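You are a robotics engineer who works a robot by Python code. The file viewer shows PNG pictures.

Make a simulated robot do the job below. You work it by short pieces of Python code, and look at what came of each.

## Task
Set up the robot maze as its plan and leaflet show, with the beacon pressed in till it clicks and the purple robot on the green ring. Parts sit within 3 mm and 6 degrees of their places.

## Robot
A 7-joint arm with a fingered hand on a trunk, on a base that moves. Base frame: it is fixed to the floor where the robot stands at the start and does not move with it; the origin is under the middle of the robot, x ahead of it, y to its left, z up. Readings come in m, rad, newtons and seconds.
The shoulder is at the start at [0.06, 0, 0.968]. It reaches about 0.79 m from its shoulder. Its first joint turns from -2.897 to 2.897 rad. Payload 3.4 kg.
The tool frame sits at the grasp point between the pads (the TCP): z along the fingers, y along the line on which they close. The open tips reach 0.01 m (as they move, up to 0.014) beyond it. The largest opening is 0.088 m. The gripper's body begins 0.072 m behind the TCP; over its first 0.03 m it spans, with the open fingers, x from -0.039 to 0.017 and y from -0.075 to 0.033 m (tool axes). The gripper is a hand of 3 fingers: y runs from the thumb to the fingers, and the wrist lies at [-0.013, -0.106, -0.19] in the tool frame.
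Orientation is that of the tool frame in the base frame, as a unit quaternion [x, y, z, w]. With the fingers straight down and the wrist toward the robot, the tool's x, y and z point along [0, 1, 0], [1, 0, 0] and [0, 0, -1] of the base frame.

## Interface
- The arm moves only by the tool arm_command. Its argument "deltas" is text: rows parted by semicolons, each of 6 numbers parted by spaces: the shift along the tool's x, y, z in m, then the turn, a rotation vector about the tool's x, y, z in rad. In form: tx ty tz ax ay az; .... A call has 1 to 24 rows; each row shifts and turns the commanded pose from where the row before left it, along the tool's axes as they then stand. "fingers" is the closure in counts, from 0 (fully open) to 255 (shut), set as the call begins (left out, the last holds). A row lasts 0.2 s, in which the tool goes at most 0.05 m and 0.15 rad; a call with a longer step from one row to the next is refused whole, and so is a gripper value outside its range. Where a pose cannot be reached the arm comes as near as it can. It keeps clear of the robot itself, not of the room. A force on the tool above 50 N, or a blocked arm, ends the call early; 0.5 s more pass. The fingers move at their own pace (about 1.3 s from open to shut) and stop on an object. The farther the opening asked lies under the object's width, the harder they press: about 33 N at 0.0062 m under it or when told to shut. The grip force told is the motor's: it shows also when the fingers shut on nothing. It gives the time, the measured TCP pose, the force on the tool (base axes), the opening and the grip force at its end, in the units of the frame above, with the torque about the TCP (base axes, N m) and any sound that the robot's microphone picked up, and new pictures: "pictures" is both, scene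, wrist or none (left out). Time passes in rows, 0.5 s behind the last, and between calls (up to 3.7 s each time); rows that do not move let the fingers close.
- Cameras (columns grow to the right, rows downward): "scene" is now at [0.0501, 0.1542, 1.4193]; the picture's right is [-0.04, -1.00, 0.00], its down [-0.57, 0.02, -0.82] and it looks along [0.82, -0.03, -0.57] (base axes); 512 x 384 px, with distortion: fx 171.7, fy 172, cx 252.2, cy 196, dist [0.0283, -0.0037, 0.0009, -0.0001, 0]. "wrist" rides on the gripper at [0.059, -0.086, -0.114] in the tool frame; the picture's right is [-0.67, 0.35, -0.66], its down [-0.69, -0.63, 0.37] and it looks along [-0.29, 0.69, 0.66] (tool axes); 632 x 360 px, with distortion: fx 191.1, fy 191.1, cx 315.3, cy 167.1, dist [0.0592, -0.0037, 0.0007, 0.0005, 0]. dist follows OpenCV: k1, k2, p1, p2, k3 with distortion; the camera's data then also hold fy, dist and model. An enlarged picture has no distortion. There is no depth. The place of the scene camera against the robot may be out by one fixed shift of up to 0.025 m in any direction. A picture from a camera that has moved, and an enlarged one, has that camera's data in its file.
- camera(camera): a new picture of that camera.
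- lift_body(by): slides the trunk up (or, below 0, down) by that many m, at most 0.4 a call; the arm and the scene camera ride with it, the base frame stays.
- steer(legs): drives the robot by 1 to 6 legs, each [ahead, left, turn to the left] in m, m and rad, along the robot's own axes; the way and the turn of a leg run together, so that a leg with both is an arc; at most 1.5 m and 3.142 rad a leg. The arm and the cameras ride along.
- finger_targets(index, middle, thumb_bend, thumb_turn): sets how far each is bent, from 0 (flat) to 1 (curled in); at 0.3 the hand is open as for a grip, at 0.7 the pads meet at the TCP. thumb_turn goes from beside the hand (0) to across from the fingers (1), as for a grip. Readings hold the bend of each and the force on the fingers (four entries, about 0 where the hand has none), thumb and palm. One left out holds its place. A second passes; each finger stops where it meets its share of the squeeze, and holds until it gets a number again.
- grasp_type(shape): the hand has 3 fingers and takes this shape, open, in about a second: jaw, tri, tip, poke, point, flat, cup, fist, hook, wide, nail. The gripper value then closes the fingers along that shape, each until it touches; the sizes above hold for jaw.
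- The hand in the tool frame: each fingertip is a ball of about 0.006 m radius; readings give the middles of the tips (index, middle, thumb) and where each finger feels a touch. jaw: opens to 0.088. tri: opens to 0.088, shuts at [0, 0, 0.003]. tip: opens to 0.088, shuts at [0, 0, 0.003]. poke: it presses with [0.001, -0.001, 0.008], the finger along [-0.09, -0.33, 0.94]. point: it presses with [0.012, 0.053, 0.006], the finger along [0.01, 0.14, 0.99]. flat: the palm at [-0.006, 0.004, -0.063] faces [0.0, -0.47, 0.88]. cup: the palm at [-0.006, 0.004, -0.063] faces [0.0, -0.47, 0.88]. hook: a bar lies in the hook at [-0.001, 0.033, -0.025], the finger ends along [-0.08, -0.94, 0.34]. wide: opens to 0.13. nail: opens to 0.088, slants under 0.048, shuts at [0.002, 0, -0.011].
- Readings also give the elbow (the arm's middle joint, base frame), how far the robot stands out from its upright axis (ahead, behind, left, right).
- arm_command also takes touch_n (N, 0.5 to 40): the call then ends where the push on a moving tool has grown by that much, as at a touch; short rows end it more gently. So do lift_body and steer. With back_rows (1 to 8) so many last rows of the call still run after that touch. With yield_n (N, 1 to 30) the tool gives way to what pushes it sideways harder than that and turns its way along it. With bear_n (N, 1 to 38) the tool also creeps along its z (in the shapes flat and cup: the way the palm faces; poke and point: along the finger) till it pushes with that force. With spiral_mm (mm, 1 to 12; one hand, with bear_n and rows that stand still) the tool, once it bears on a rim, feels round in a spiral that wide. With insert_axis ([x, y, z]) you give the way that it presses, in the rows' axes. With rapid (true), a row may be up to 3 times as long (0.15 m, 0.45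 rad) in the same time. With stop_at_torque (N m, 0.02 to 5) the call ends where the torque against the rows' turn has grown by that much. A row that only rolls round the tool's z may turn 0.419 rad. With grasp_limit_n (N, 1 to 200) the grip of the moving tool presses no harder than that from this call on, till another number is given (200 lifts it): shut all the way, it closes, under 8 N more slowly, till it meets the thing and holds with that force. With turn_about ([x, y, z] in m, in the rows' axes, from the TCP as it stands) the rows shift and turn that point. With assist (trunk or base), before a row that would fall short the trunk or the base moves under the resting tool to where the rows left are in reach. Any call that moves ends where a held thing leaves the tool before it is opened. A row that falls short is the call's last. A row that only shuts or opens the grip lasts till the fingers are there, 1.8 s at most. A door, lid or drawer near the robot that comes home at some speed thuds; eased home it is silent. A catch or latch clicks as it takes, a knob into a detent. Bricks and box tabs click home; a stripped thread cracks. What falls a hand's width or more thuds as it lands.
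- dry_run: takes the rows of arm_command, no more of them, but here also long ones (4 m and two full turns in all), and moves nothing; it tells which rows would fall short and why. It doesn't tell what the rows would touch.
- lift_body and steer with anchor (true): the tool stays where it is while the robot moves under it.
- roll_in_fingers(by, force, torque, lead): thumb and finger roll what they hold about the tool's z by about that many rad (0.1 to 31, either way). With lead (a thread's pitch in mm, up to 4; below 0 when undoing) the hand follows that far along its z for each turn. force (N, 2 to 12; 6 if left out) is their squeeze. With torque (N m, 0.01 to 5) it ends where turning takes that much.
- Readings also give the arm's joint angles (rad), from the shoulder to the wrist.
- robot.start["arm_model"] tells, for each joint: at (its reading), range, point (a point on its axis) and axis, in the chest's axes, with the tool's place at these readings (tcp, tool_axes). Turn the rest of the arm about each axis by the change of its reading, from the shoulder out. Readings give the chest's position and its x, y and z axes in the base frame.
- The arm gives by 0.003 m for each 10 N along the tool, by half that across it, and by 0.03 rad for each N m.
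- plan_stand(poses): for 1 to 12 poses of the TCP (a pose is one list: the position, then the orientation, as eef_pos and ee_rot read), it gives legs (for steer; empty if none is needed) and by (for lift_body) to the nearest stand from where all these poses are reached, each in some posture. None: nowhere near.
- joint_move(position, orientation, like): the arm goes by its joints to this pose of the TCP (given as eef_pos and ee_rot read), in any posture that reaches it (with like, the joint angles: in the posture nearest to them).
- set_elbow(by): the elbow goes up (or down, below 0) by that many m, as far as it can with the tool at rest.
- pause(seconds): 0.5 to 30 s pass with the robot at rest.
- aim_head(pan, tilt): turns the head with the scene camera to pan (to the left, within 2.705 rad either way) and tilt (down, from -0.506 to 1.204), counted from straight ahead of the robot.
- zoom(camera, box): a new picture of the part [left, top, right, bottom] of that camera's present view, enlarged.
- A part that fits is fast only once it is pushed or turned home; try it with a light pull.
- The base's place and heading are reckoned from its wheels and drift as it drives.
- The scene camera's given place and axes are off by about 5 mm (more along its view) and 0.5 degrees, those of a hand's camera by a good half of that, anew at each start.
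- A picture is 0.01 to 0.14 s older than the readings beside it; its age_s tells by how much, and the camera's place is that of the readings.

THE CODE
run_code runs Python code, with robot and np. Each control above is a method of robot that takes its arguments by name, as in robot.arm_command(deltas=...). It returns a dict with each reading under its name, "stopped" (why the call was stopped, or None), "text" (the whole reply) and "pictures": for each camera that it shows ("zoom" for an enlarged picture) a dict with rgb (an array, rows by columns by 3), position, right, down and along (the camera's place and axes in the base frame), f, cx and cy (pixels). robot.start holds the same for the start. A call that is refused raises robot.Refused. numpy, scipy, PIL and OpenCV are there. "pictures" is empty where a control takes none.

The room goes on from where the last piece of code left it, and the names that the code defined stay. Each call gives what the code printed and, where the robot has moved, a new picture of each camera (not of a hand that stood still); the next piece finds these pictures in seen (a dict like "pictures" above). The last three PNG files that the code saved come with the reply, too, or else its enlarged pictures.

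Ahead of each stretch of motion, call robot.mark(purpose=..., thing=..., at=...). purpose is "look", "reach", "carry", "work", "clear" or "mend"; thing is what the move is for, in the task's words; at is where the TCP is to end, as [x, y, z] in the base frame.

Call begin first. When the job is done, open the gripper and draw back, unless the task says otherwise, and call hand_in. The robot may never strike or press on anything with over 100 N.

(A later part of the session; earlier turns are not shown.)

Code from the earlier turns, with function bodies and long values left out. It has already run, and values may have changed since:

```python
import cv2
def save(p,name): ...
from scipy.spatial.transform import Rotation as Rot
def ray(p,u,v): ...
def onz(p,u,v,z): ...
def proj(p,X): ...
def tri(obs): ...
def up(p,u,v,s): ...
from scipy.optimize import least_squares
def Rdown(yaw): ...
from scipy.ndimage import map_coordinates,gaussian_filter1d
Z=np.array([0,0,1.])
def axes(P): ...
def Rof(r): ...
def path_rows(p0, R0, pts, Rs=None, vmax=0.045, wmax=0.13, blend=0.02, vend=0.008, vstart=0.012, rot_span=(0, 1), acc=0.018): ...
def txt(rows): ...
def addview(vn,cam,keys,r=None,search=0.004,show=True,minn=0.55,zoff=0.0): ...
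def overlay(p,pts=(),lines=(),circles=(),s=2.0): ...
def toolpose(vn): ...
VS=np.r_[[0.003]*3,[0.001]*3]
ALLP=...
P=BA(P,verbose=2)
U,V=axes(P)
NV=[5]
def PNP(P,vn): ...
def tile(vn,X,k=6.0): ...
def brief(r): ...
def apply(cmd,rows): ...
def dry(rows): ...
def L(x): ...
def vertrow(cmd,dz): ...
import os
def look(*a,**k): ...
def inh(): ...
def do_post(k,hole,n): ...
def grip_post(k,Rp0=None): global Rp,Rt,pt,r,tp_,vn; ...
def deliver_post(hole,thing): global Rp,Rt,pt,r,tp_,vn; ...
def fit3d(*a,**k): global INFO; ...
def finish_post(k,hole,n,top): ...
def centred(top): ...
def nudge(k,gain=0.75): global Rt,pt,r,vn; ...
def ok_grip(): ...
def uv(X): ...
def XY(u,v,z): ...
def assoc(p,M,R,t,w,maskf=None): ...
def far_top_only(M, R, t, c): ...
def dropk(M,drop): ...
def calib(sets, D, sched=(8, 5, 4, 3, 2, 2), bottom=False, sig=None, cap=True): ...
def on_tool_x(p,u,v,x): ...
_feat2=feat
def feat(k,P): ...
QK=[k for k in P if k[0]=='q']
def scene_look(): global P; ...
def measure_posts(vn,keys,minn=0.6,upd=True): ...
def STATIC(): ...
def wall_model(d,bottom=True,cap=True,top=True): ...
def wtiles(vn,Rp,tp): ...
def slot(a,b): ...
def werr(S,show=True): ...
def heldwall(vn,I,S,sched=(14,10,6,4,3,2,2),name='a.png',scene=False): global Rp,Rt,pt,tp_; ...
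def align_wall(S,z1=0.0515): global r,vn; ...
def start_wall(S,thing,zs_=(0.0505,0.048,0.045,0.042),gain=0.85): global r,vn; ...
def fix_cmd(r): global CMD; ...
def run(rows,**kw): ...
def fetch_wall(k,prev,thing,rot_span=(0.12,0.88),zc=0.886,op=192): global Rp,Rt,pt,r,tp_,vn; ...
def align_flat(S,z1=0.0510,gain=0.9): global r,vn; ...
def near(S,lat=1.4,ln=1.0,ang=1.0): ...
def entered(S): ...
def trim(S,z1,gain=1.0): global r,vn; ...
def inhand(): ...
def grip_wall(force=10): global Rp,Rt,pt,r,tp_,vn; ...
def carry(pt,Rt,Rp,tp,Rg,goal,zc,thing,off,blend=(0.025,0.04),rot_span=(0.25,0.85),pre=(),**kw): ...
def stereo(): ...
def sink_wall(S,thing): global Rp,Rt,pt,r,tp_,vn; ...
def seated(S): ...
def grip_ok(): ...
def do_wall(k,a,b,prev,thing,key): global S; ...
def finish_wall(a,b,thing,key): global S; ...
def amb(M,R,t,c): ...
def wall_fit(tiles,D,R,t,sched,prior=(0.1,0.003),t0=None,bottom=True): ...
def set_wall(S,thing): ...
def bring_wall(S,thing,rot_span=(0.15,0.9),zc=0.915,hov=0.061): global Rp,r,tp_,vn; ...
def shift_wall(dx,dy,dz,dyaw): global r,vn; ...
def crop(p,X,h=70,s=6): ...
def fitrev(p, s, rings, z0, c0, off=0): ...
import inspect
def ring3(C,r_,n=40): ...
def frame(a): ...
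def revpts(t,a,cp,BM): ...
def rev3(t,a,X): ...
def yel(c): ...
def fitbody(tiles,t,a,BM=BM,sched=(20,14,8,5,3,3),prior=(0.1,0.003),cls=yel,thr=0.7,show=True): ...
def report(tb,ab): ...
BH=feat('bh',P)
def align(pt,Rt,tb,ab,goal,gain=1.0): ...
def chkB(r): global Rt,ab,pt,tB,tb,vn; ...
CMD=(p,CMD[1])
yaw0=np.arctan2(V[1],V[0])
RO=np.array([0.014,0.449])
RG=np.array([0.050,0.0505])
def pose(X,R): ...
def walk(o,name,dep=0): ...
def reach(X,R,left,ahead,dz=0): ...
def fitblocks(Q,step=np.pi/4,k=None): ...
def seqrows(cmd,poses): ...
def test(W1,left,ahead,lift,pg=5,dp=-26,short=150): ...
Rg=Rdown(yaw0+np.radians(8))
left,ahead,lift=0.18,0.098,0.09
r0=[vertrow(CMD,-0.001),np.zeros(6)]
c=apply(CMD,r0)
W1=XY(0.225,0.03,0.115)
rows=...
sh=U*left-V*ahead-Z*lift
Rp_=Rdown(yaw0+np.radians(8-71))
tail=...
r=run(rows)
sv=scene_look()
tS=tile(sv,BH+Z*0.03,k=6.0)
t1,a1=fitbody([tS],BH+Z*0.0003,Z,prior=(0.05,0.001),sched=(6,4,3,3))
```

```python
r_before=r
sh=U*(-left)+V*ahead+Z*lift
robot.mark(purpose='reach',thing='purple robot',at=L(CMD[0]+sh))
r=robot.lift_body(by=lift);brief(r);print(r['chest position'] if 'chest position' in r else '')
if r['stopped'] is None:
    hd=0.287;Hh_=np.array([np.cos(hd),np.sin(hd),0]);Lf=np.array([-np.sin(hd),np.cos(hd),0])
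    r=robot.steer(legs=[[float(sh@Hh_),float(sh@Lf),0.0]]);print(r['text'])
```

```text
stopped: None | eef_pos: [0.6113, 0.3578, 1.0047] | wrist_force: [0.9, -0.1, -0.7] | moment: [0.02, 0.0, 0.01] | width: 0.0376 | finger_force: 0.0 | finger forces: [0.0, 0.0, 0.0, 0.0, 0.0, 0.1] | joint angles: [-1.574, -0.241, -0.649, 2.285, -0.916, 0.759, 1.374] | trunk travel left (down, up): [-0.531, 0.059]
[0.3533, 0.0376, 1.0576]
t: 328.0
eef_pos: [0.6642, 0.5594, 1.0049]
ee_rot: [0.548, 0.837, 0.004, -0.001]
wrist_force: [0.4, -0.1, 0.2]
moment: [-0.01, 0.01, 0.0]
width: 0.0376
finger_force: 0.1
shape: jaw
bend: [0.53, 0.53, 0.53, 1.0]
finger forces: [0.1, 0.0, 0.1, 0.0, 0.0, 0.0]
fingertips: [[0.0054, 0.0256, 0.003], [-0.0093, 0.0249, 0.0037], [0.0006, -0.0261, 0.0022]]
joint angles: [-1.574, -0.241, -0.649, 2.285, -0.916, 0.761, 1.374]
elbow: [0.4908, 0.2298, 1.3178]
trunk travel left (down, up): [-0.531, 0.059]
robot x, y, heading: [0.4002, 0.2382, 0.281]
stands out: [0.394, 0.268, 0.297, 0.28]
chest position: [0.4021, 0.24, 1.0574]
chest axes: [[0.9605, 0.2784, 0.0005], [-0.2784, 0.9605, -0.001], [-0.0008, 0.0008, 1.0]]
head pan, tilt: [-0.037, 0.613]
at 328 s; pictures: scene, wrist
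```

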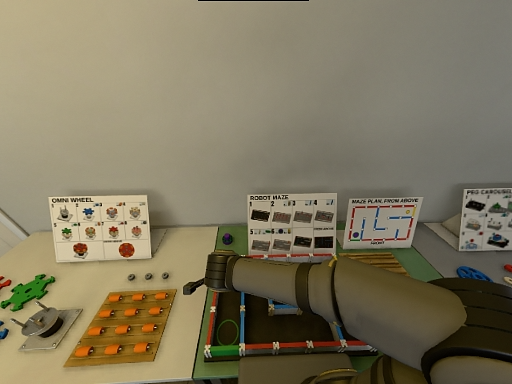

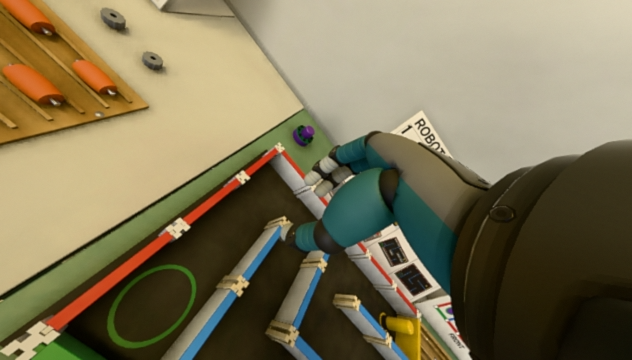

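```python
import copy
P_old=copy.deepcopy(P);r_drive=r
dth=0.281-0.287;Rz=Rot.from_rotvec(Z*dth).as_matrix()
CMD=(Rz@(CMD[0]-np.array([0.353,0.0357,0]))+np.array([0.4002,0.2382,0.09]),Rz@CMD[1])
print('read-cmd',(r['eef_pos']-CMD[0])*1000,Rot.from_matrix(Rof(r)@CMD[1].T).as_rotvec()*1000)
NV[0]+=1;sv=f'S{NV[0]}';addview(sv,'scene',ALLP+QK,None,search=0.008,show=True,minn=0.6)
NV[0]+=1;vn=f'W{NV[0]}';addview(vn,'wrist',ALLP+QK,r,search=0.008,show=True,minn=0.6)
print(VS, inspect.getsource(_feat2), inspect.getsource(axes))
```

```text
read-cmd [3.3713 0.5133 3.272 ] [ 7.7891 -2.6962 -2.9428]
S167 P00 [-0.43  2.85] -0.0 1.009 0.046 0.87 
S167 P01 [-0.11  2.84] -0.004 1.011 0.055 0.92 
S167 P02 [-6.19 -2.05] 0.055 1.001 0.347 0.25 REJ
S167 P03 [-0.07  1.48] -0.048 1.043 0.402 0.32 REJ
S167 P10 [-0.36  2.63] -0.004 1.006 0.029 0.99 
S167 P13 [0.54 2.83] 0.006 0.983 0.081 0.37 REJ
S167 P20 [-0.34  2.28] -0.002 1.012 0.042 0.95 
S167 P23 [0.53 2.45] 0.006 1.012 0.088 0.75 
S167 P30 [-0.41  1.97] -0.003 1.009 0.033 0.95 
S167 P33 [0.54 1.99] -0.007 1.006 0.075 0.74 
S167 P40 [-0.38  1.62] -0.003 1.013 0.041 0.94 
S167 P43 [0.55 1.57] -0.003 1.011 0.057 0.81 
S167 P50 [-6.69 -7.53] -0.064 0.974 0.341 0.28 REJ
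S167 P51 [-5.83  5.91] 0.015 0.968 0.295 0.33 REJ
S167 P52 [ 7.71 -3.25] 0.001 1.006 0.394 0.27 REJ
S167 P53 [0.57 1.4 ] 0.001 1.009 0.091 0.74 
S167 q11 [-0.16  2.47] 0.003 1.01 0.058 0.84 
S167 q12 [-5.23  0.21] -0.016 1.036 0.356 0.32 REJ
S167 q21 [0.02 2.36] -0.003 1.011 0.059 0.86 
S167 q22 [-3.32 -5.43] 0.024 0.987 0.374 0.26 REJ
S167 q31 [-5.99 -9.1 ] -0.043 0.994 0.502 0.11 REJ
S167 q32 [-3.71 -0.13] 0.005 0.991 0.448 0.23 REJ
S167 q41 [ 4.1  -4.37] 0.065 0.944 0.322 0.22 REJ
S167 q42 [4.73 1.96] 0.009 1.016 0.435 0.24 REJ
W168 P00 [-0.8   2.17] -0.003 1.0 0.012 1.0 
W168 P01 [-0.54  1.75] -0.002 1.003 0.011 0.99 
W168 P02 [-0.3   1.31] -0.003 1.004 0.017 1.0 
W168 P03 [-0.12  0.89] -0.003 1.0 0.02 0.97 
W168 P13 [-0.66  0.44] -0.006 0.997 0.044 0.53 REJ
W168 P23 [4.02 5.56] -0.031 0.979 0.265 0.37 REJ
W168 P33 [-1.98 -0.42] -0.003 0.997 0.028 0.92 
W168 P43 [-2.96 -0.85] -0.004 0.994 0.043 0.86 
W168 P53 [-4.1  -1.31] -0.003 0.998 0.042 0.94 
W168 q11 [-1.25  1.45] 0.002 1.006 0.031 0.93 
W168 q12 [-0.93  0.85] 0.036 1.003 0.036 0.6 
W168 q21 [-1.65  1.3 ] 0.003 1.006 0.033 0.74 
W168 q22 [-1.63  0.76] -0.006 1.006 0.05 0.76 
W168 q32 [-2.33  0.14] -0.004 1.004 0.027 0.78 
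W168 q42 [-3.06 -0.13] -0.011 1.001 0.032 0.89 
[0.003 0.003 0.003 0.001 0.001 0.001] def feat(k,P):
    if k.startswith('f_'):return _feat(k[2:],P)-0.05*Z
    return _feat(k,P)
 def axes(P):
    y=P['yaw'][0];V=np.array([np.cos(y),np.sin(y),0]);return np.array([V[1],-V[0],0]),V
at 328 s; pictures: m.png
```

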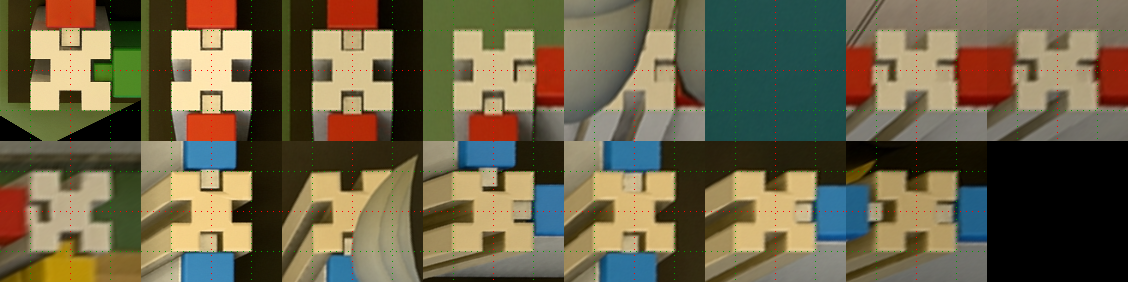

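```python
Rz=Rot.from_rotvec(Z*-0.003).as_matrix();On=P_old['O']+U*-0.0004+V*0.00285
for k in QK:P[k]=(On+Rz@(np.r_[P_old[k],0]-np.r_[P_old['O'][:2],0]))[:2]
P['O']=On;P['yaw']=P_old['yaw']-0.003;U,V=axes(P);RP=np.stack([U,V,Z],1);yaw0=float(P['yaw'][0]);R0_=Rdown(yaw0);BH=feat('bh',P)
P=PNP(P,sv);P=PNP(P,vn);pt,Rt=toolpose(vn);print(uv(pt),(CMD[0]-pt)*1000,Rot.from_matrix(CMD[1].T@Rt).as_rotvec())
tW=tile(vn,XY(*RO,0.0),k=8.0);qW=crop(tW,XY(*RO,0.0),h=110)
save(cv2.resize(qW['rgb'],None,fx=4,fy=4,interpolation=cv2.INTER_CUBIC),'z1.png')
tS=tile(sv,XY(*RO,0.0),k=8.0);qS=crop(tS,XY(*RO,0.0),h=90)
save(cv2.resize(qS['rgb'],None,fx=5,fy=5,interpolation=cv2.INTER_CUBIC),'z2.png')
if os.path.exists('m.png'):os.remove('m.png')
print(uv(r['chest position']),uv(np.array([0.4002,0.2382,0])))
```

```text
S167 ['P00', 'P01', 'P10', 'P20', 'P23', 'P30', 'P33', 'P40', 'P43', 'P53', 'q11', 'q21'] res 0.6 e [-0.1  0.  -0.1 -0.1  0.   0.1] sd [0.67 0.6  0.36]
W168 ['P00', 'P01', 'P02', 'P03', 'P33', 'P43', 'P53', 'q11', 'q12', 'q21', 'q22', 'q32', 'q42'] res 1.6 e [-0.7  1.5 -0.8  1.1 -0.8 -0.3] sd [0.2  0.24 0.13]
[0.0475 0.1342 0.2059] [-4.382   0.7995 -0.9008] [-0.0061  0.0022  0.003 ]
[ 0.2813 -0.2061  0.2608] [ 0.2825 -0.2084 -0.7966]
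at 328 s; pictures: z1.png, z2.png
```

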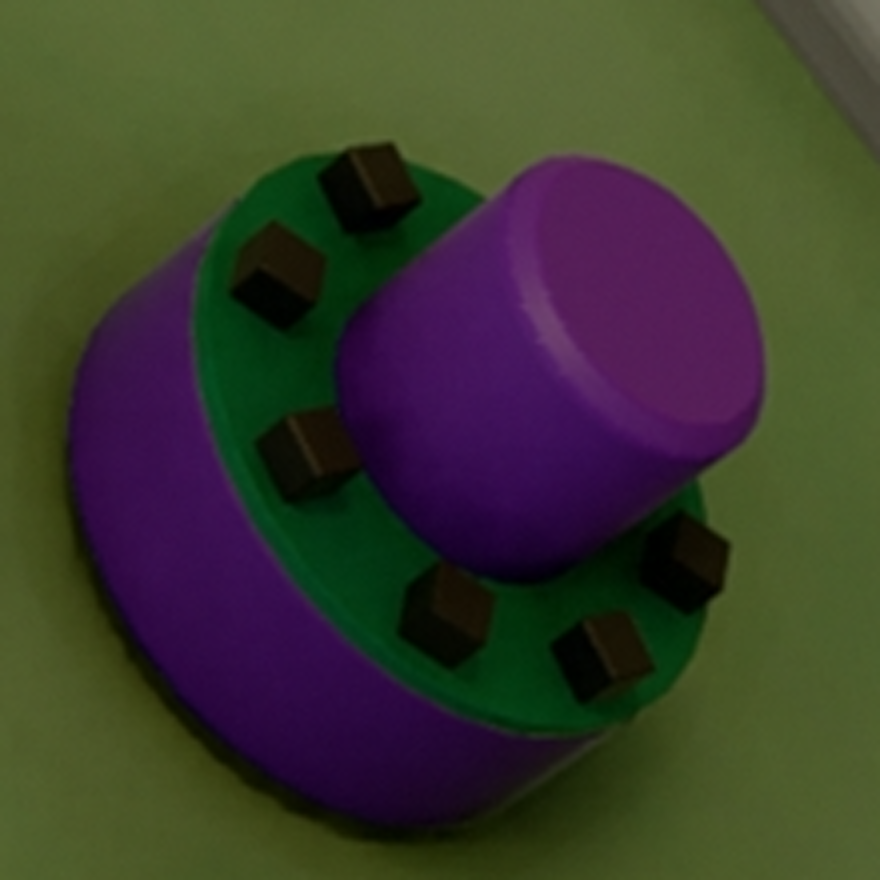

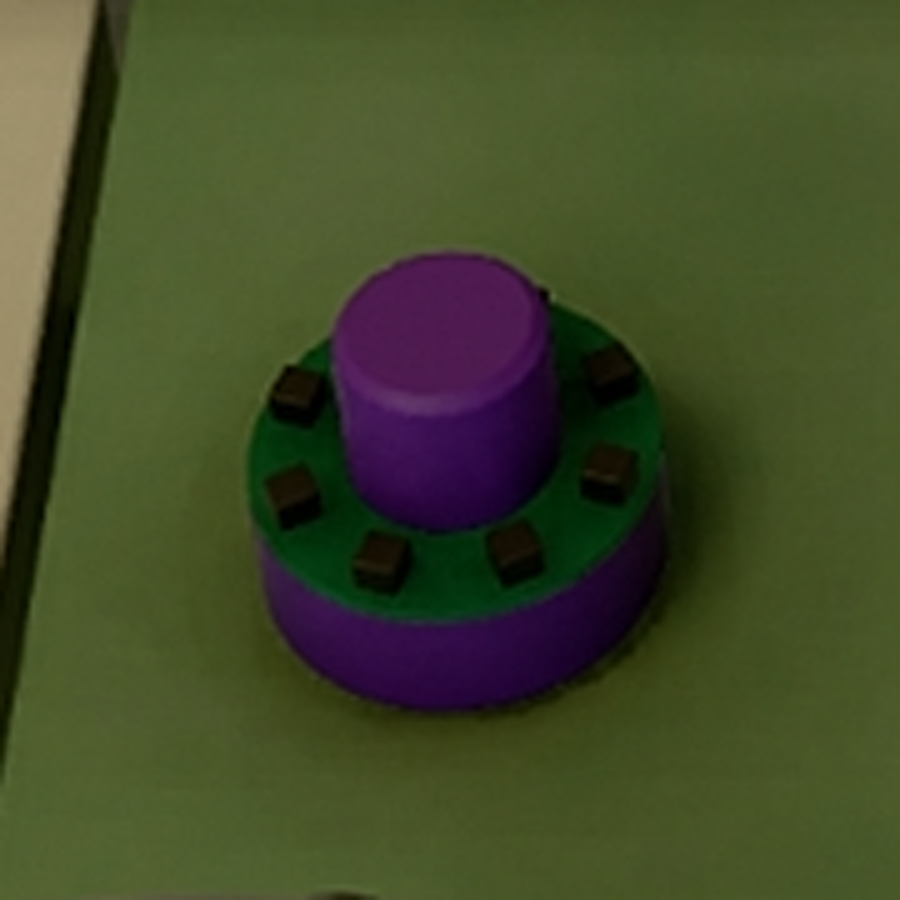

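```python
bw=[(388,173),(289,253),(329,440),(460,594),(622,645),(705,543)];bs=[(297,383),(292,483),(384,551),(513,540),(609,462),(608,362)]
B3=[tri([up(qW,*a,4),up(qS,*b,5)]) for a,b in zip(bw,bs)]
for X,e in B3:print(uv(X),np.round(e,4))
fitblocks(np.array([uv(X)[:2] for X,e in B3]))
X,e=tri([up(qW,648,294,4),up(qS,440,325,5)]);print(uv(X),e)
rings=dict(bb=([(72,420),(74,480),(105,575),(170,680),(260,768),(340,815),(400,826)],-0.0175,0.0275,'0',None),
 bt=([(196,290),(200,380),(235,490),(300,585),(380,670),(470,722),(550,737),(670,690),(708,610),(310,155),(400,160)],0.0,0.0275,None,'bb'),
 kb=([(336,360),(345,430),(390,505),(450,560),(520,583)],0.0,0.0137,'bt',None),
 kt=([(540,200),(535,260),(565,335),(620,395),(690,425),(750,400),(765,350),(735,255),(670,185),(590,157)],0.027,0.012,None,None))
try:
    rg=dict(rings);rg.pop('kt');cR,zR,rR=fitrev(qW,4,rg,-0.0175,RO)
except Exception as e:print(e)
```

```text
[-0.0061  0.4541  0.0091] [0. 0.]
[-0.0057  0.4393  0.0071] [0.0004 0.0004]
[0.0077 0.426  0.0091] [0.0002 0.0002]
[0.0239 0.4282 0.0079] [0.0002 0.0002]
[0.0357 0.4394 0.0091] [0. 0.]
[0.0343 0.4558 0.0099] [0.0002 0.0002]
centre [0.0147 0.4472] r 0.0218 angle mod 45 -20.2 res 0.0014
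[0.0147 0.447  0.0275] [np.float64(0.00016276504486694603), np.float64(0.00016276504486692446)]
centre [0.0149 0.4509] rms 0.000261657888743518
   bb -0.0175 0.0278
   bt -0.0002 0.0278
   kb -0.0001 0.0128
at 328 s; pictures: none, as the robot has not moved
```

```python
RO=np.array([0.0148,0.4485]);Rg=Rdown(yaw0+np.radians(8));pin=np.array([-0.0003,-0.003,0])
gR=XY(*RO,0.0225)-Rg@pin;pre=gR+Z*0.016+np.array([-0.003,0.001,0.002])
rows,ps=path_rows(CMD[0],CMD[1],[pre+Z*0.065,pre],Rg,blend=[0.05],vstart=0.012,acc=0.014,vend=0.006)
Rp_=Rdown(yaw0+np.radians(8-70))
tail=seqrows(apply(CMD,rows),[(gR,Rg),(gR+Z*0.10,Rg),(XY(*RG,0.12),Rp_),(XY(*RG,0.035),Rp_),(XY(*RG,0.16),Rp_)])
t=robot.dry_run(deltas=txt(rows+tail))['text'];print(len(rows),t[:300])
dry(rows)
robot.mark(purpose='reach',thing='purple robot',at=L(gR))
r=run(rows,fingers=118);print(r['elbow'])
vn=look(r);pt,Rt=toolpose(vn)
print(uv(pt),(CMD[0]-pt)*1000,Rot.from_matrix(Rg.T@Rt).as_rotvec())
tW=tile(vn,XY(*RO,0.003),k=4.0);save(cv2.resize(tW['rgb'],None,fx=2,fy=2,interpolation=cv2.INTER_CUBIC),'z1.png')
sv=scene_look();tS=tile(sv,XY(*RO,0.06),k=4.0);save(cv2.resize(tS['rgb'],None,fx=2,fy=2,interpolation=cv2.INTER_CUBIC),'z2.png')
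```

```text
12 every row is in reach
fingertips at the last pose, as now bent (base frame): [[0.609, 0.519, 0.956], [0.598, 0.508, 0.955], [0.57, 0.552, 0.957]]
stopped: None | eef_pos: [0.9612, 0.6752, 0.841] | wrist_force: [-0.3, -0.8, 0.1] | moment: [-0.02, -0.03, 0.02] | width: 0.046 | finger_force: 0.1 | finger forces: [0.1, 0.0, 0.0, 0.0, 0.1, 0.0] | joint angles: [-0.585, 1.171, -0.311, 0.862, 0.077, 0.517, 0.368] | trunk travel left (down, up): [-0.531, 0.059]
   read-cmd [ 3.  -3.   3.9] [ 7.8 -2.7 -5.9]
[0.6319, 0.443, 1.1276]
NO FEATURES
[0.0171 0.4522 0.0427] [-4.557   3.6503 -2.2366] [-0.0044  0.0018  0.0062]
S170 ['P00', 'P01', 'P02', 'P03', 'P10', 'P20', 'P33', 'P40', 'P43', 'P50', 'P51', 'P52', 'P53'] res 0.5 e [-0.3  0.  -0.1 -0.1 -0.2  0.2] sd [0.58 0.55 0.32]
at 332 s; pictures: scene, wrist, z1.png, z2.png
```

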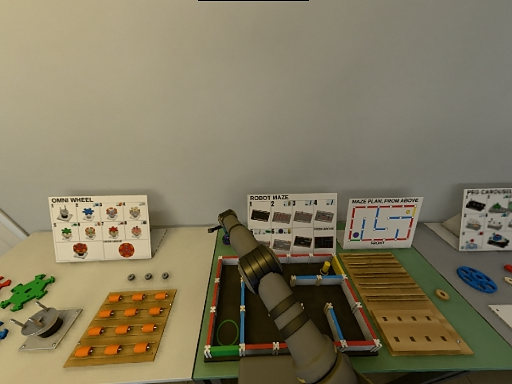

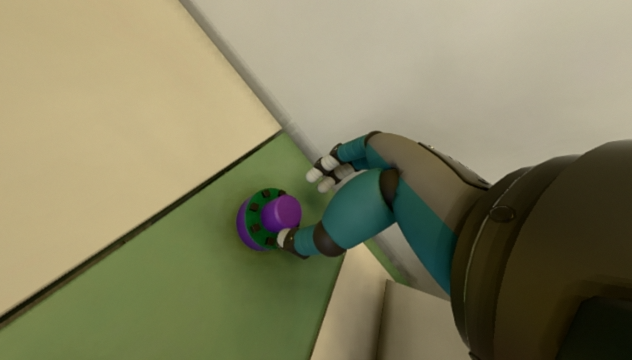

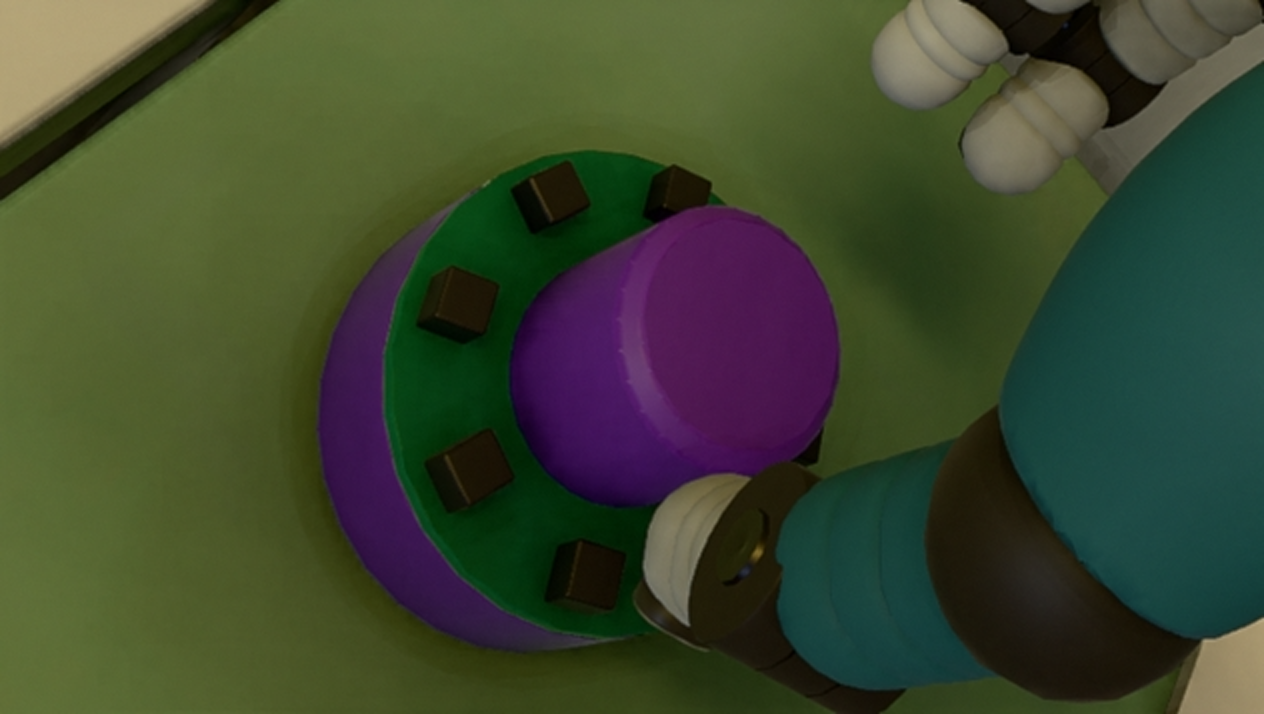

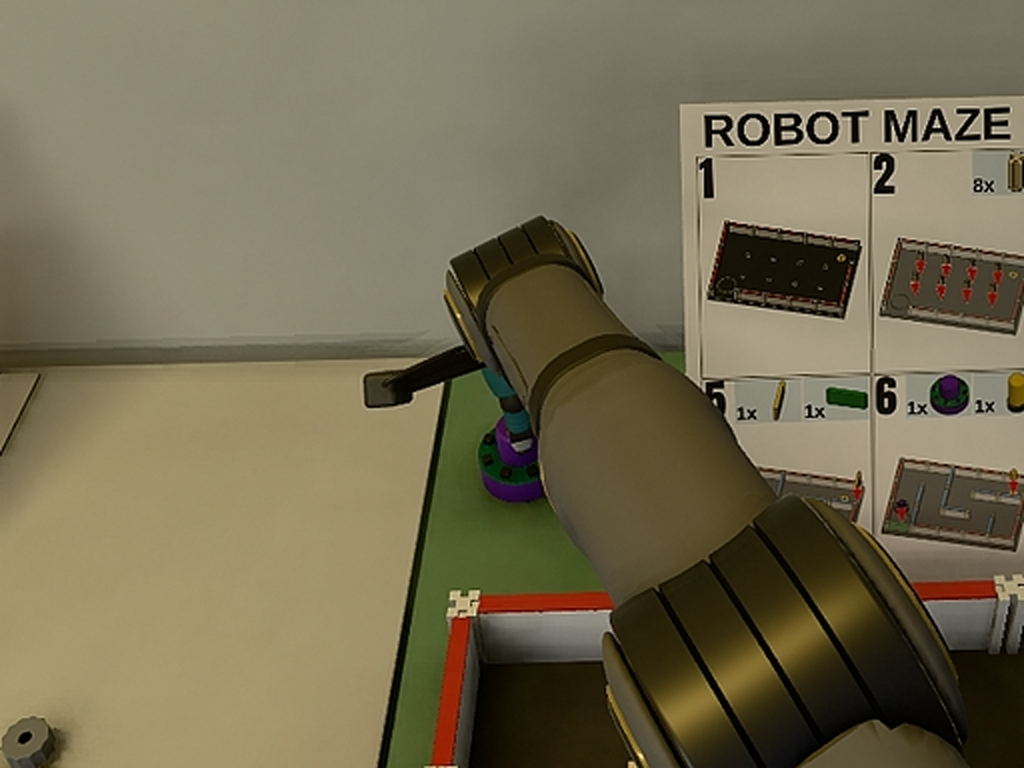

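```python
rings=dict(bb=([(319,410),(322,370),(338,318),(322,470),(345,540),(390,597),(440,635),(500,651)],-0.0165,0.0275,'0',None),
 bt=([(385,370),(398,300),(430,238),(480,187),(540,158),(600,150),(660,163),(390,450),(415,520),(460,578),(520,618),(590,637)],0.0,0.0275,None,'bb'),
 kb=([(511,370),(520,325),(545,285),(517,420),(548,470),(590,498),(625,506)],0.0,0.013,'bt',None),
 kt=([(644,320),(660,258),(700,218),(740,211),(790,240),(825,290),(838,350),(825,410),(790,448),(745,455),(690,430),(655,380)],0.027,0.012,None,None))
for z0 in (-0.0175,-0.0155,-0.0135):cR,zR,rR=fitrev(tW,2,rings,z0,RO)
bt_=[(683,190),(557,192),(470,303),(479,466),(598,576)]
for zz in (0.005,0.007,0.009):fitblocks(np.array([uv(onz(*up(tW,*p_,2),P['O'][2]+zz))[:2] for p_ in bt_]))
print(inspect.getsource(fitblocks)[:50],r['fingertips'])
```

```text
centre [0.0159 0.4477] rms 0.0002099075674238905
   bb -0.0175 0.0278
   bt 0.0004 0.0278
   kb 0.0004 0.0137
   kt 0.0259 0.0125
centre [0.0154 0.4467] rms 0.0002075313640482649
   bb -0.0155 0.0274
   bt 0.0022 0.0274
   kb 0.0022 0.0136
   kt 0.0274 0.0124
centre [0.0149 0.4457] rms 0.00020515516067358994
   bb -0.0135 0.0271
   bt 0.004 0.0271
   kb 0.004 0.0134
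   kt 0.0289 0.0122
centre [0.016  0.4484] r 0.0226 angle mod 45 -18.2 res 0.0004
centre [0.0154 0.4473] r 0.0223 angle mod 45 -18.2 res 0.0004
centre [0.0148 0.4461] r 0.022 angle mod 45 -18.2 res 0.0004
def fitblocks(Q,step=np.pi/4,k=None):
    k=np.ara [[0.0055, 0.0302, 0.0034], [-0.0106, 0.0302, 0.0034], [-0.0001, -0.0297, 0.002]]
at 332 s; pictures: none, as the robot has not moved
```

```python
cR=np.array([0.0155,0.447]);pin=np.array([0.0,-0.003,0])
gR=XY(*cR,0.0215)-Rt@pin;d=gR-pt;print(d*1000)
rows,ps=path_rows(CMD[0],CMD[1],[CMD[0]+d*np.array([1,1,0.5]),CMD[0]+d],None,vstart=0.009,acc=0.004,vend=0.004,blend=0.005)
robot.mark(purpose='reach',thing='purple robot',at=L(gR))
r=run(rows)
vn=look(r);pt,Rt=toolpose(vn)
print(uv(pt),(CMD[0]-pt)*1000,Rot.from_matrix(Rg.T@Rt).as_rotvec())
RM=dict(rings=[(0.0,0.0275,'y'),(0.0178,0.0275,'y'),(0.0178,0.0136,'y')],sil=[(0.021,0.040,0.0136,'y'),(0.002,0.016,0.0275,'y')])
def fitrob(tiles,t,a,sched=(16,12,8,5,3,3),prior=(0.02,0.001),show=True):
    # purple against not purple, either way round
    t0,a0=t.copy(),a.copy()
    ims=[]
    for p in tiles:
        c=cv2.GaussianBlur(p['rgb'].astype(np.float32),(0,0),0.6);ims.append((c[...,2]-c[...,1])/(c.sum(-1)/3+15))
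    for w in sched:
        data=[]
        for p,im in zip(tiles,ims):
            X,T,K=revpts(t,a,p['position'],RM);A=proj(p,rev3(t,a,X));X2=X+np.where(T[:,None]==1,[0.0005,0,0],[0,0,0.02]);tn=proj(p,rev3(t,a,X2))-A;tn/=np.linalg.norm(tn,axis=1)[:,None];n=np.stack([-tn[:,1],tn[:,0]],1)
            out=np.where(T[:,None]==1,proj(p,rev3(t,a,X+[0,0.0005,0]))-A,proj(p,rev3(t,a,X+[-0.0005,0.0003,0]))-A);n*=np.sign((n*out).sum(1))[:,None]
            n[(T==0)&(X[:,0]>0.01)&(X[:,1]>0.02)]*=-1
            ts=np.arange(-w-3,w+3.01,0.25);g=0
            for o in (-1.5,0,1.5):
                Q=A[:,None,:]+ts[None,:,None]*n[:,None,:]+o*tn[:,None,:];g=g+cv2.remap(im,Q[...,0].astype(np.float32),Q[...,1].astype(np.float32),cv2.INTER_CUBIC)/3
            gg=-gaussian_filter1d(g,2,axis=1,order=1)*4;m=12
            c=gg[:,m:-m];pk=(c>gg[:,m-1:-m-1])&(c>=gg[:,m+1:len(ts)-m+1])&(c>0.08)&(g[:,:-2*m]>0.2)&(g[:,2*m:]<0.0)
            sc=np.where(pk,np.minimum(c,0.4)*np.exp(-(ts[m:-m]/(0.7*w))**2/2),0);k=sc.argmax(1)+m;ok=sc.max(1)>0;ar=np.arange(len(k))
            y0,y1,y2=gg[ar,k-1],gg[ar,k],gg[ar,k+1];off=ts[k]+0.25*0.5*(y0-y2)/(y0-2*y1+y2-1e-9)
            data.append((p,X[ok],(A+off[:,None]*n)[ok],n[ok]))
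        e1,e2,_=frame(a)
        def un(x):a2=a+x[0]*e1+x[1]*e2;return t+x[2:],a2/np.linalg.norm(a2)
        def res(x):
            t2,a2=un(x);return np.concatenate([((proj(p,rev3(t2,a2,X))-q)*n).sum(1) for p,X,q,n in data if len(X)]+[(a2-a0)/prior[0],(t2-t0)/prior[1]])
        def rho(z):
            c=max(0.5,w/5)**2;o=np.stack([c*np.log1p(z/c),1/(1+z/c),-1/c/(1+z/c)**2]);o[0,-6:]=z[-6:];o[1,-6:]=1;o[2,-6:]=0;return o
        s_=least_squares(res,np.zeros(5),x_scale=[.01]*2+[.001]*3,loss=rho);t,a=un(s_.x)
    e=s_.fun[:-6];print('fit med',np.median(np.abs(e)).round(2),'n',[len(d[1]) for d in data],'inl',(np.abs(e)<0.8).sum())
    if show:
        for i,(p,X,q,n) in enumerate(data):
            im=overlay(p,s=2.0);Xa=revpts(t,a,p['position'],RM)[0]
            for b in (proj(p,rev3(t,a,Xa))+.5)*2-.5:cv2.circle(im,(int(b[0]*16),int(b[1]*16)),20,(255,255,0),-1,cv2.LINE_AA,4)
            for b in (q+.5)*2-.5:cv2.circle(im,(int(b[0]*16),int(b[1]*16)),14,(0,255,255),-1,cv2.LINE_AA,4)
            save(im,f'f{i}.png')
    return t,a
tW=tile(vn,XY(*cR,0.003),k=4.0);tb,ab=fitrob([tW],XY(*cR,-0.016),Z);report(tb,ab)
```

```text
[ -2.6785   1.2745 -21.2233]
stopped: None | eef_pos: [0.9591, 0.6792, 0.8202] | wrist_force: [-0.5, 0.5, 0.0] | moment: [0.01, -0.01, 0.0] | width: 0.046 | finger_force: 0.0 | finger forces: [0.1, 0.1, 0.0, 0.0, 0.0, 0.0] | joint angles: [-0.593, 1.22, -0.316, 0.846, 0.075, 0.487, 0.389] | trunk travel left (down, up): [-0.531, 0.059]
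   read-cmd [ 3.6 -0.3  4.3] [ 6.1 -1.6 -5.9]
NO FEATURES
[0.0126 0.4491 0.0215] [-3.0424  1.4712 -2.2298] [-0.0048  0.0011  0.0042]
fit med 0.5 n [91] inl 62
base [ 0.0144  0.4459 -0.015 ] axis [-0.001 -0.016] at tips (tool) [-1.3 -3.9  3.5] height 0.033 axis tool [ 0.004 -0.011 -1.   ]
at 333 s; pictures: scene, wrist, f0.png
```

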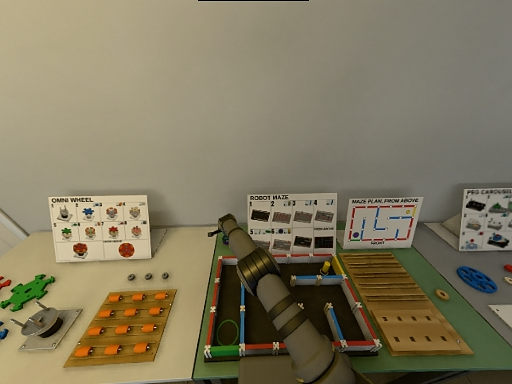

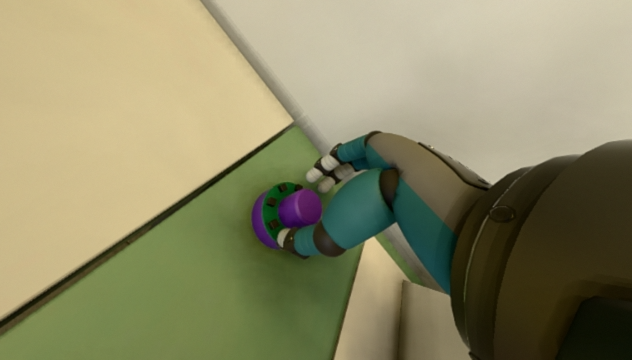

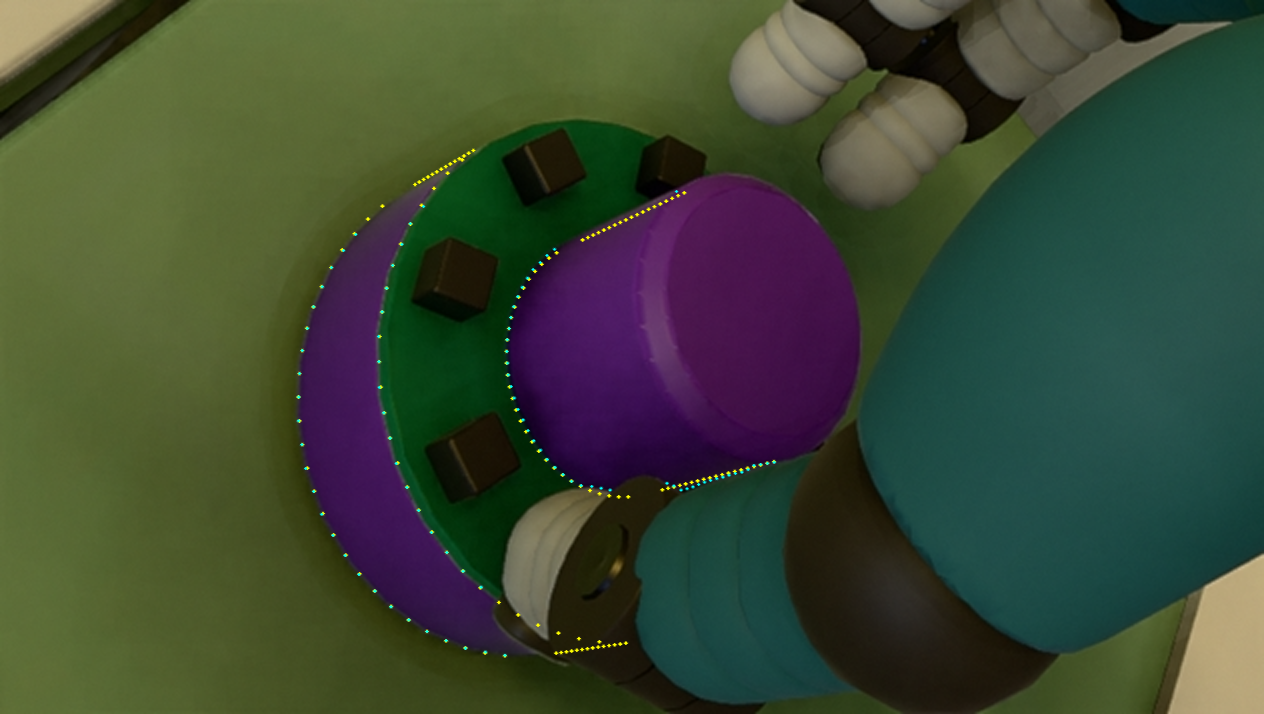

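```python
r=run([np.zeros(6)],fingers=255,grasp_limit_n=8)
print([l for l in r['text'].split('\n') if l.startswith(('touch','fingertips'))])
vn=look(r);pt,Rt=toolpose(vn)
print(uv(pt),(CMD[0]-pt)*1000,Rot.from_matrix(Rg.T@Rt).as_rotvec())
tW=tile(vn,XY(*cR,0.003),k=4.0);tb,ab=fitrob([tW],XY(0.0148,0.4465,-0.016),Z,prior=(0.05,0.001));report(tb,ab)
```

```text
stopped: None | eef_pos: [0.9592, 0.6792, 0.8204] | wrist_force: [-0.5, -0.1, -0.5] | mean force: [-0.09, -0.29, 0.14] | moment: [0.02, 0.0, 0.01] | width: 0.0239 | finger_force: 5.6 | finger forces: [2.8, 0.9, 0.0, 0.0, 3.8, 0.0] | joint angles: [-0.593, 1.218, -0.316, 0.846, 0.075, 0.487, 0.389] | trunk travel left (down, up): [-0.531, 0.059]
   read-cmd [ 3.7 -0.3  4.5] [ 7.8 -2.7 -5.9]
['fingertips: [[0.0051, 0.0165, 0.0027], [-0.0091, 0.0161, 0.0031], [-0.0001, -0.0176, 0.0021]]', 'touch: [[0.0036, 0.0135, 0.0034], [-0.0073, 0.013, 0.0023], [-0.0004, -0.013, 0.0019]]']
NO FEATURES
[0.0126 0.4491 0.0216] [-3.0868  1.5018 -2.358 ] [-0.0054  0.0015  0.0042]
fit med 0.55 n [84] inl 57
base [ 0.014   0.4485 -0.0135] axis [-0.034 -0.001] at tips (tool) [-0.2 -0.7  3.5] height 0.0316 axis tool [ 0.035  0.009 -0.999]
at 335 s; pictures: scene, wrist, f0.png
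```

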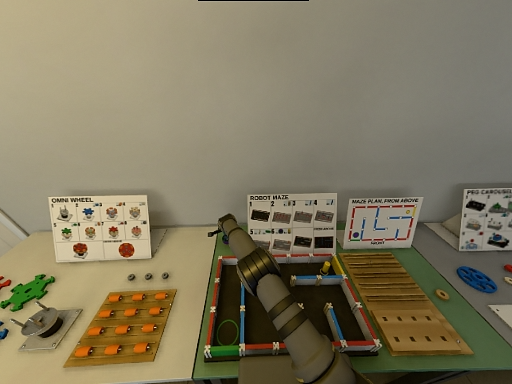

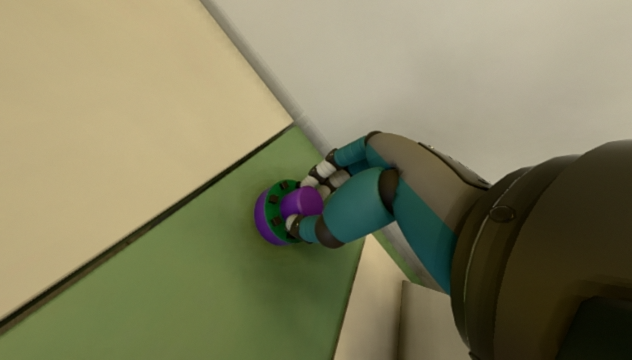

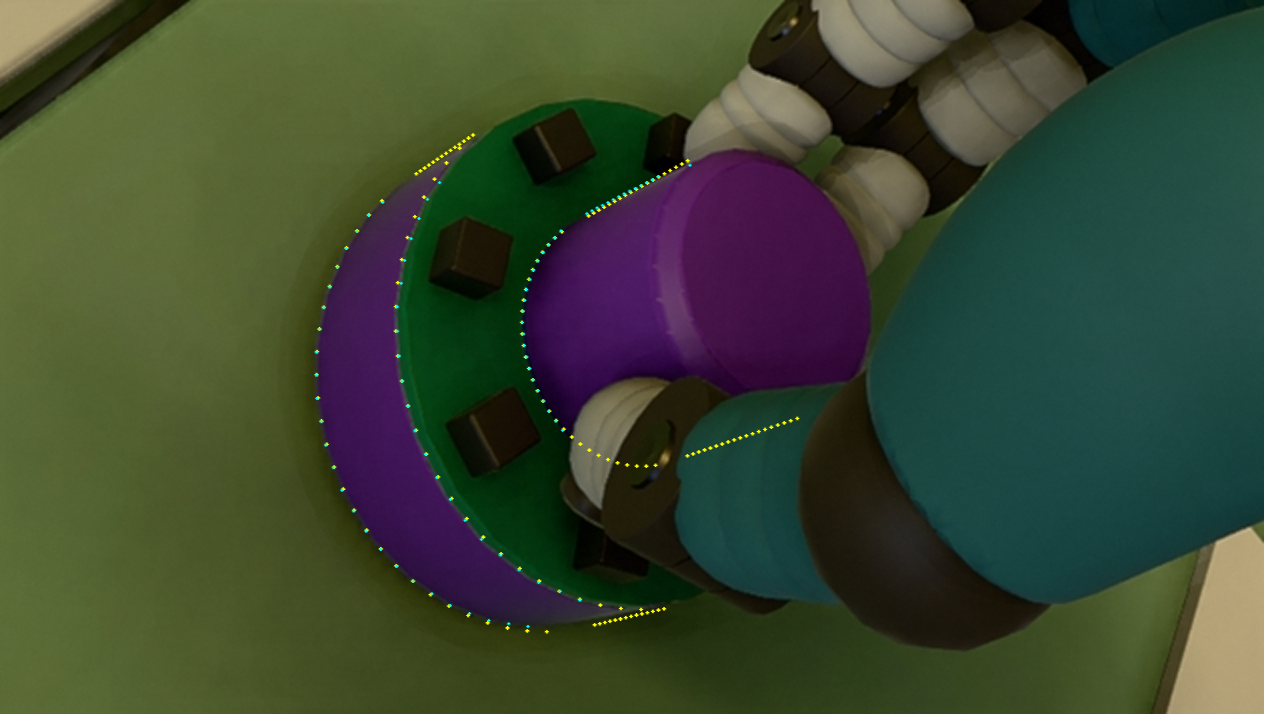

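```python
def blockang(p,pts,tb,ab,s=2,h=0.0232):
    o_=[]
    for p_ in pts:
        o,d=ray(*up(p,*p_,s));X=o+d*((tb+ab*h-o)@ab)/(d@ab);w=X-(tb+ab*h);o_.append((np.degrees(np.arctan2(w@V,w@U)),np.linalg.norm(w)))
    o_=np.array(o_);a=np.degrees(np.angle(np.exp(8j*np.radians(o_[:,0])).sum())/8);print(((o_[:,0]-a+22.5)%45-22.5).round(1),o_[:,1].round(4),'angle',a.round(1));return a
ang=blockang(tW,[(566,140),(484,252),(506,426)],tb,ab)
RGc=XY(0.05,0.05,0);print('ring was',RG, 'cell centre',np.mean([uv(feat(k,P)) for k in ('P00','P10','P01','q11')],0))
inR=Rt.T@(tb-pt);axR=Rt.T@ab;print(inR)
turn=np.radians(-90-ang);dR=Rot.from_rotvec(Z*turn).as_matrix()
Rn=dR@Rt;goal=XY(*RG,0.007);pg=goal-Rn@inR;tg=pg+np.array([-0.003,0.001,-0.001])
zc=P['O'][2]+0.118
r0=[vertrow(CMD,d) for d in (0.005,0.010)];c=apply(CMD,r0)
rows,ps=path_rows(c[0],c[1],[np.r_[c[0][:2]-0.012*V[:2],zc],np.r_[tg[:2],zc],tg],dR@CMD[1],blend=[0.04,0.03],vstart=0.016,acc=0.012,vend=0.006,rot_span=(0.12,0.84),wmax=0.135)
rows=r0+rows;print(len(rows),np.degrees(turn),max(np.linalg.norm(w[3:]) for w in rows));print(np.array([uv(p) for p in ps]));dry(rows)
robot.mark(purpose='carry',thing='purple robot',at=L(pg));r=run(rows)
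print([l for l in r['text'].split('\n') if l.startswith(('touch','fingertips'))])
vn=look(r);pt,Rt=toolpose(vn)
print(uv(pt),(CMD[0]-pt)*1000)
sv=scene_look()
tW=tile(vn,pt+Rt@inR+Z*0.018,k=4.0);tS=tile(sv,pt+Rt@inR+Z*0.015,k=6.0)
print('pred',uv(pt+Rt@inR))
tb,ab=fitrob([tW,tS],pt+Rt@inR,Rt@axR,prior=(0.05,0.002));report(tb,ab)
```

```text
[-0.6 -0.1  0.7] [0.0217 0.0215 0.0219] angle -17.7
ring was [0.05   0.0505] cell centre [0.0502 0.05   0.05  ]
[-0.0014 -0.001   0.0351]
18 -72.33794695082261 0.1306844243052827
[[0.0103 0.4444 0.0496]
 [0.0103 0.4405 0.0764]
 [0.0115 0.4236 0.11  ]
 [0.0151 0.3863 0.118 ]
 [0.019  0.3474 0.118 ]
 [0.0228 0.3085 0.118 ]
 [0.0266 0.2696 0.118 ]
 [0.0305 0.2307 0.118 ]
 [0.0343 0.1918 0.118 ]
 [0.0382 0.1529 0.118 ]
 [0.042  0.114  0.118 ]
 [0.0458 0.0751 0.1178]
 [0.0483 0.0497 0.0934]
 [0.0484 0.0494 0.0644]
 [0.0484 0.0494 0.0469]
 [0.0484 0.0494 0.0411]]
stopped: None | eef_pos: [0.5846, 0.5342, 0.8401] | wrist_force: [-0.3, 1.1, -1.2] | moment: [0.0, 0.02, -0.02] | width: 0.0213 | finger_force: 8.0 | finger forces: [5.1, 1.4, 0.1, 0.0, 6.7, 0.0] | joint angles: [-1.855, 0.644, -0.766, 2.08, -0.08, 0.988, 2.297] | trunk travel left (down, up): [-0.531, 0.059]
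   read-cmd [0.7 0.2 2.3] [ 7.7 -3.5 -4.3]
['fingertips: [[0.0056, 0.0176, 0.0023], [-0.0103, 0.0164, 0.0025], [0.0011, -0.0183, 0.0028]]', 'touch: [[0.0049, 0.0135, 0.0025], [-0.0078, 0.0122, 0.0029], [0.0006, -0.0125, 0.0028]]']
W173 ['P00', 'P01', 'P33', 'P43', 'P50', 'P51', 'P52', 'q11', 'q12', 'q21', 'q22', 'q31', 'q32', 'q41', 'q42'] res 1.5 e [ 0.   2.   0.3 -1.2 -2.1  0.3] sd [0.08 0.09 0.09]
[0.0519 0.0509 0.0412] [-2.3755  2.9445 -0.026 ]
S174 ['P00', 'P01', 'P02', 'P03', 'P10', 'P13', 'P20', 'P23', 'P30', 'P33', 'P40', 'P43', 'P50', 'P51', 'P52', 'P53'] res 0.5 e [-0.3  0.  -0.1 -0.  -0.1  0.1] sd [0.54 0.53 0.29]
pred [0.0514 0.0495 0.006 ]
fit med 0.47 n [63, 91] inl 104
base [0.0516 0.05   0.006 ] axis [-0.026  0.002] at tips (tool) [-0.3 -1.4  3.5] height 0.0316 axis tool [ 0.021 -0.024 -0.999]
at 339 s; pictures: scene, wrist, f0.png, f1.png
```

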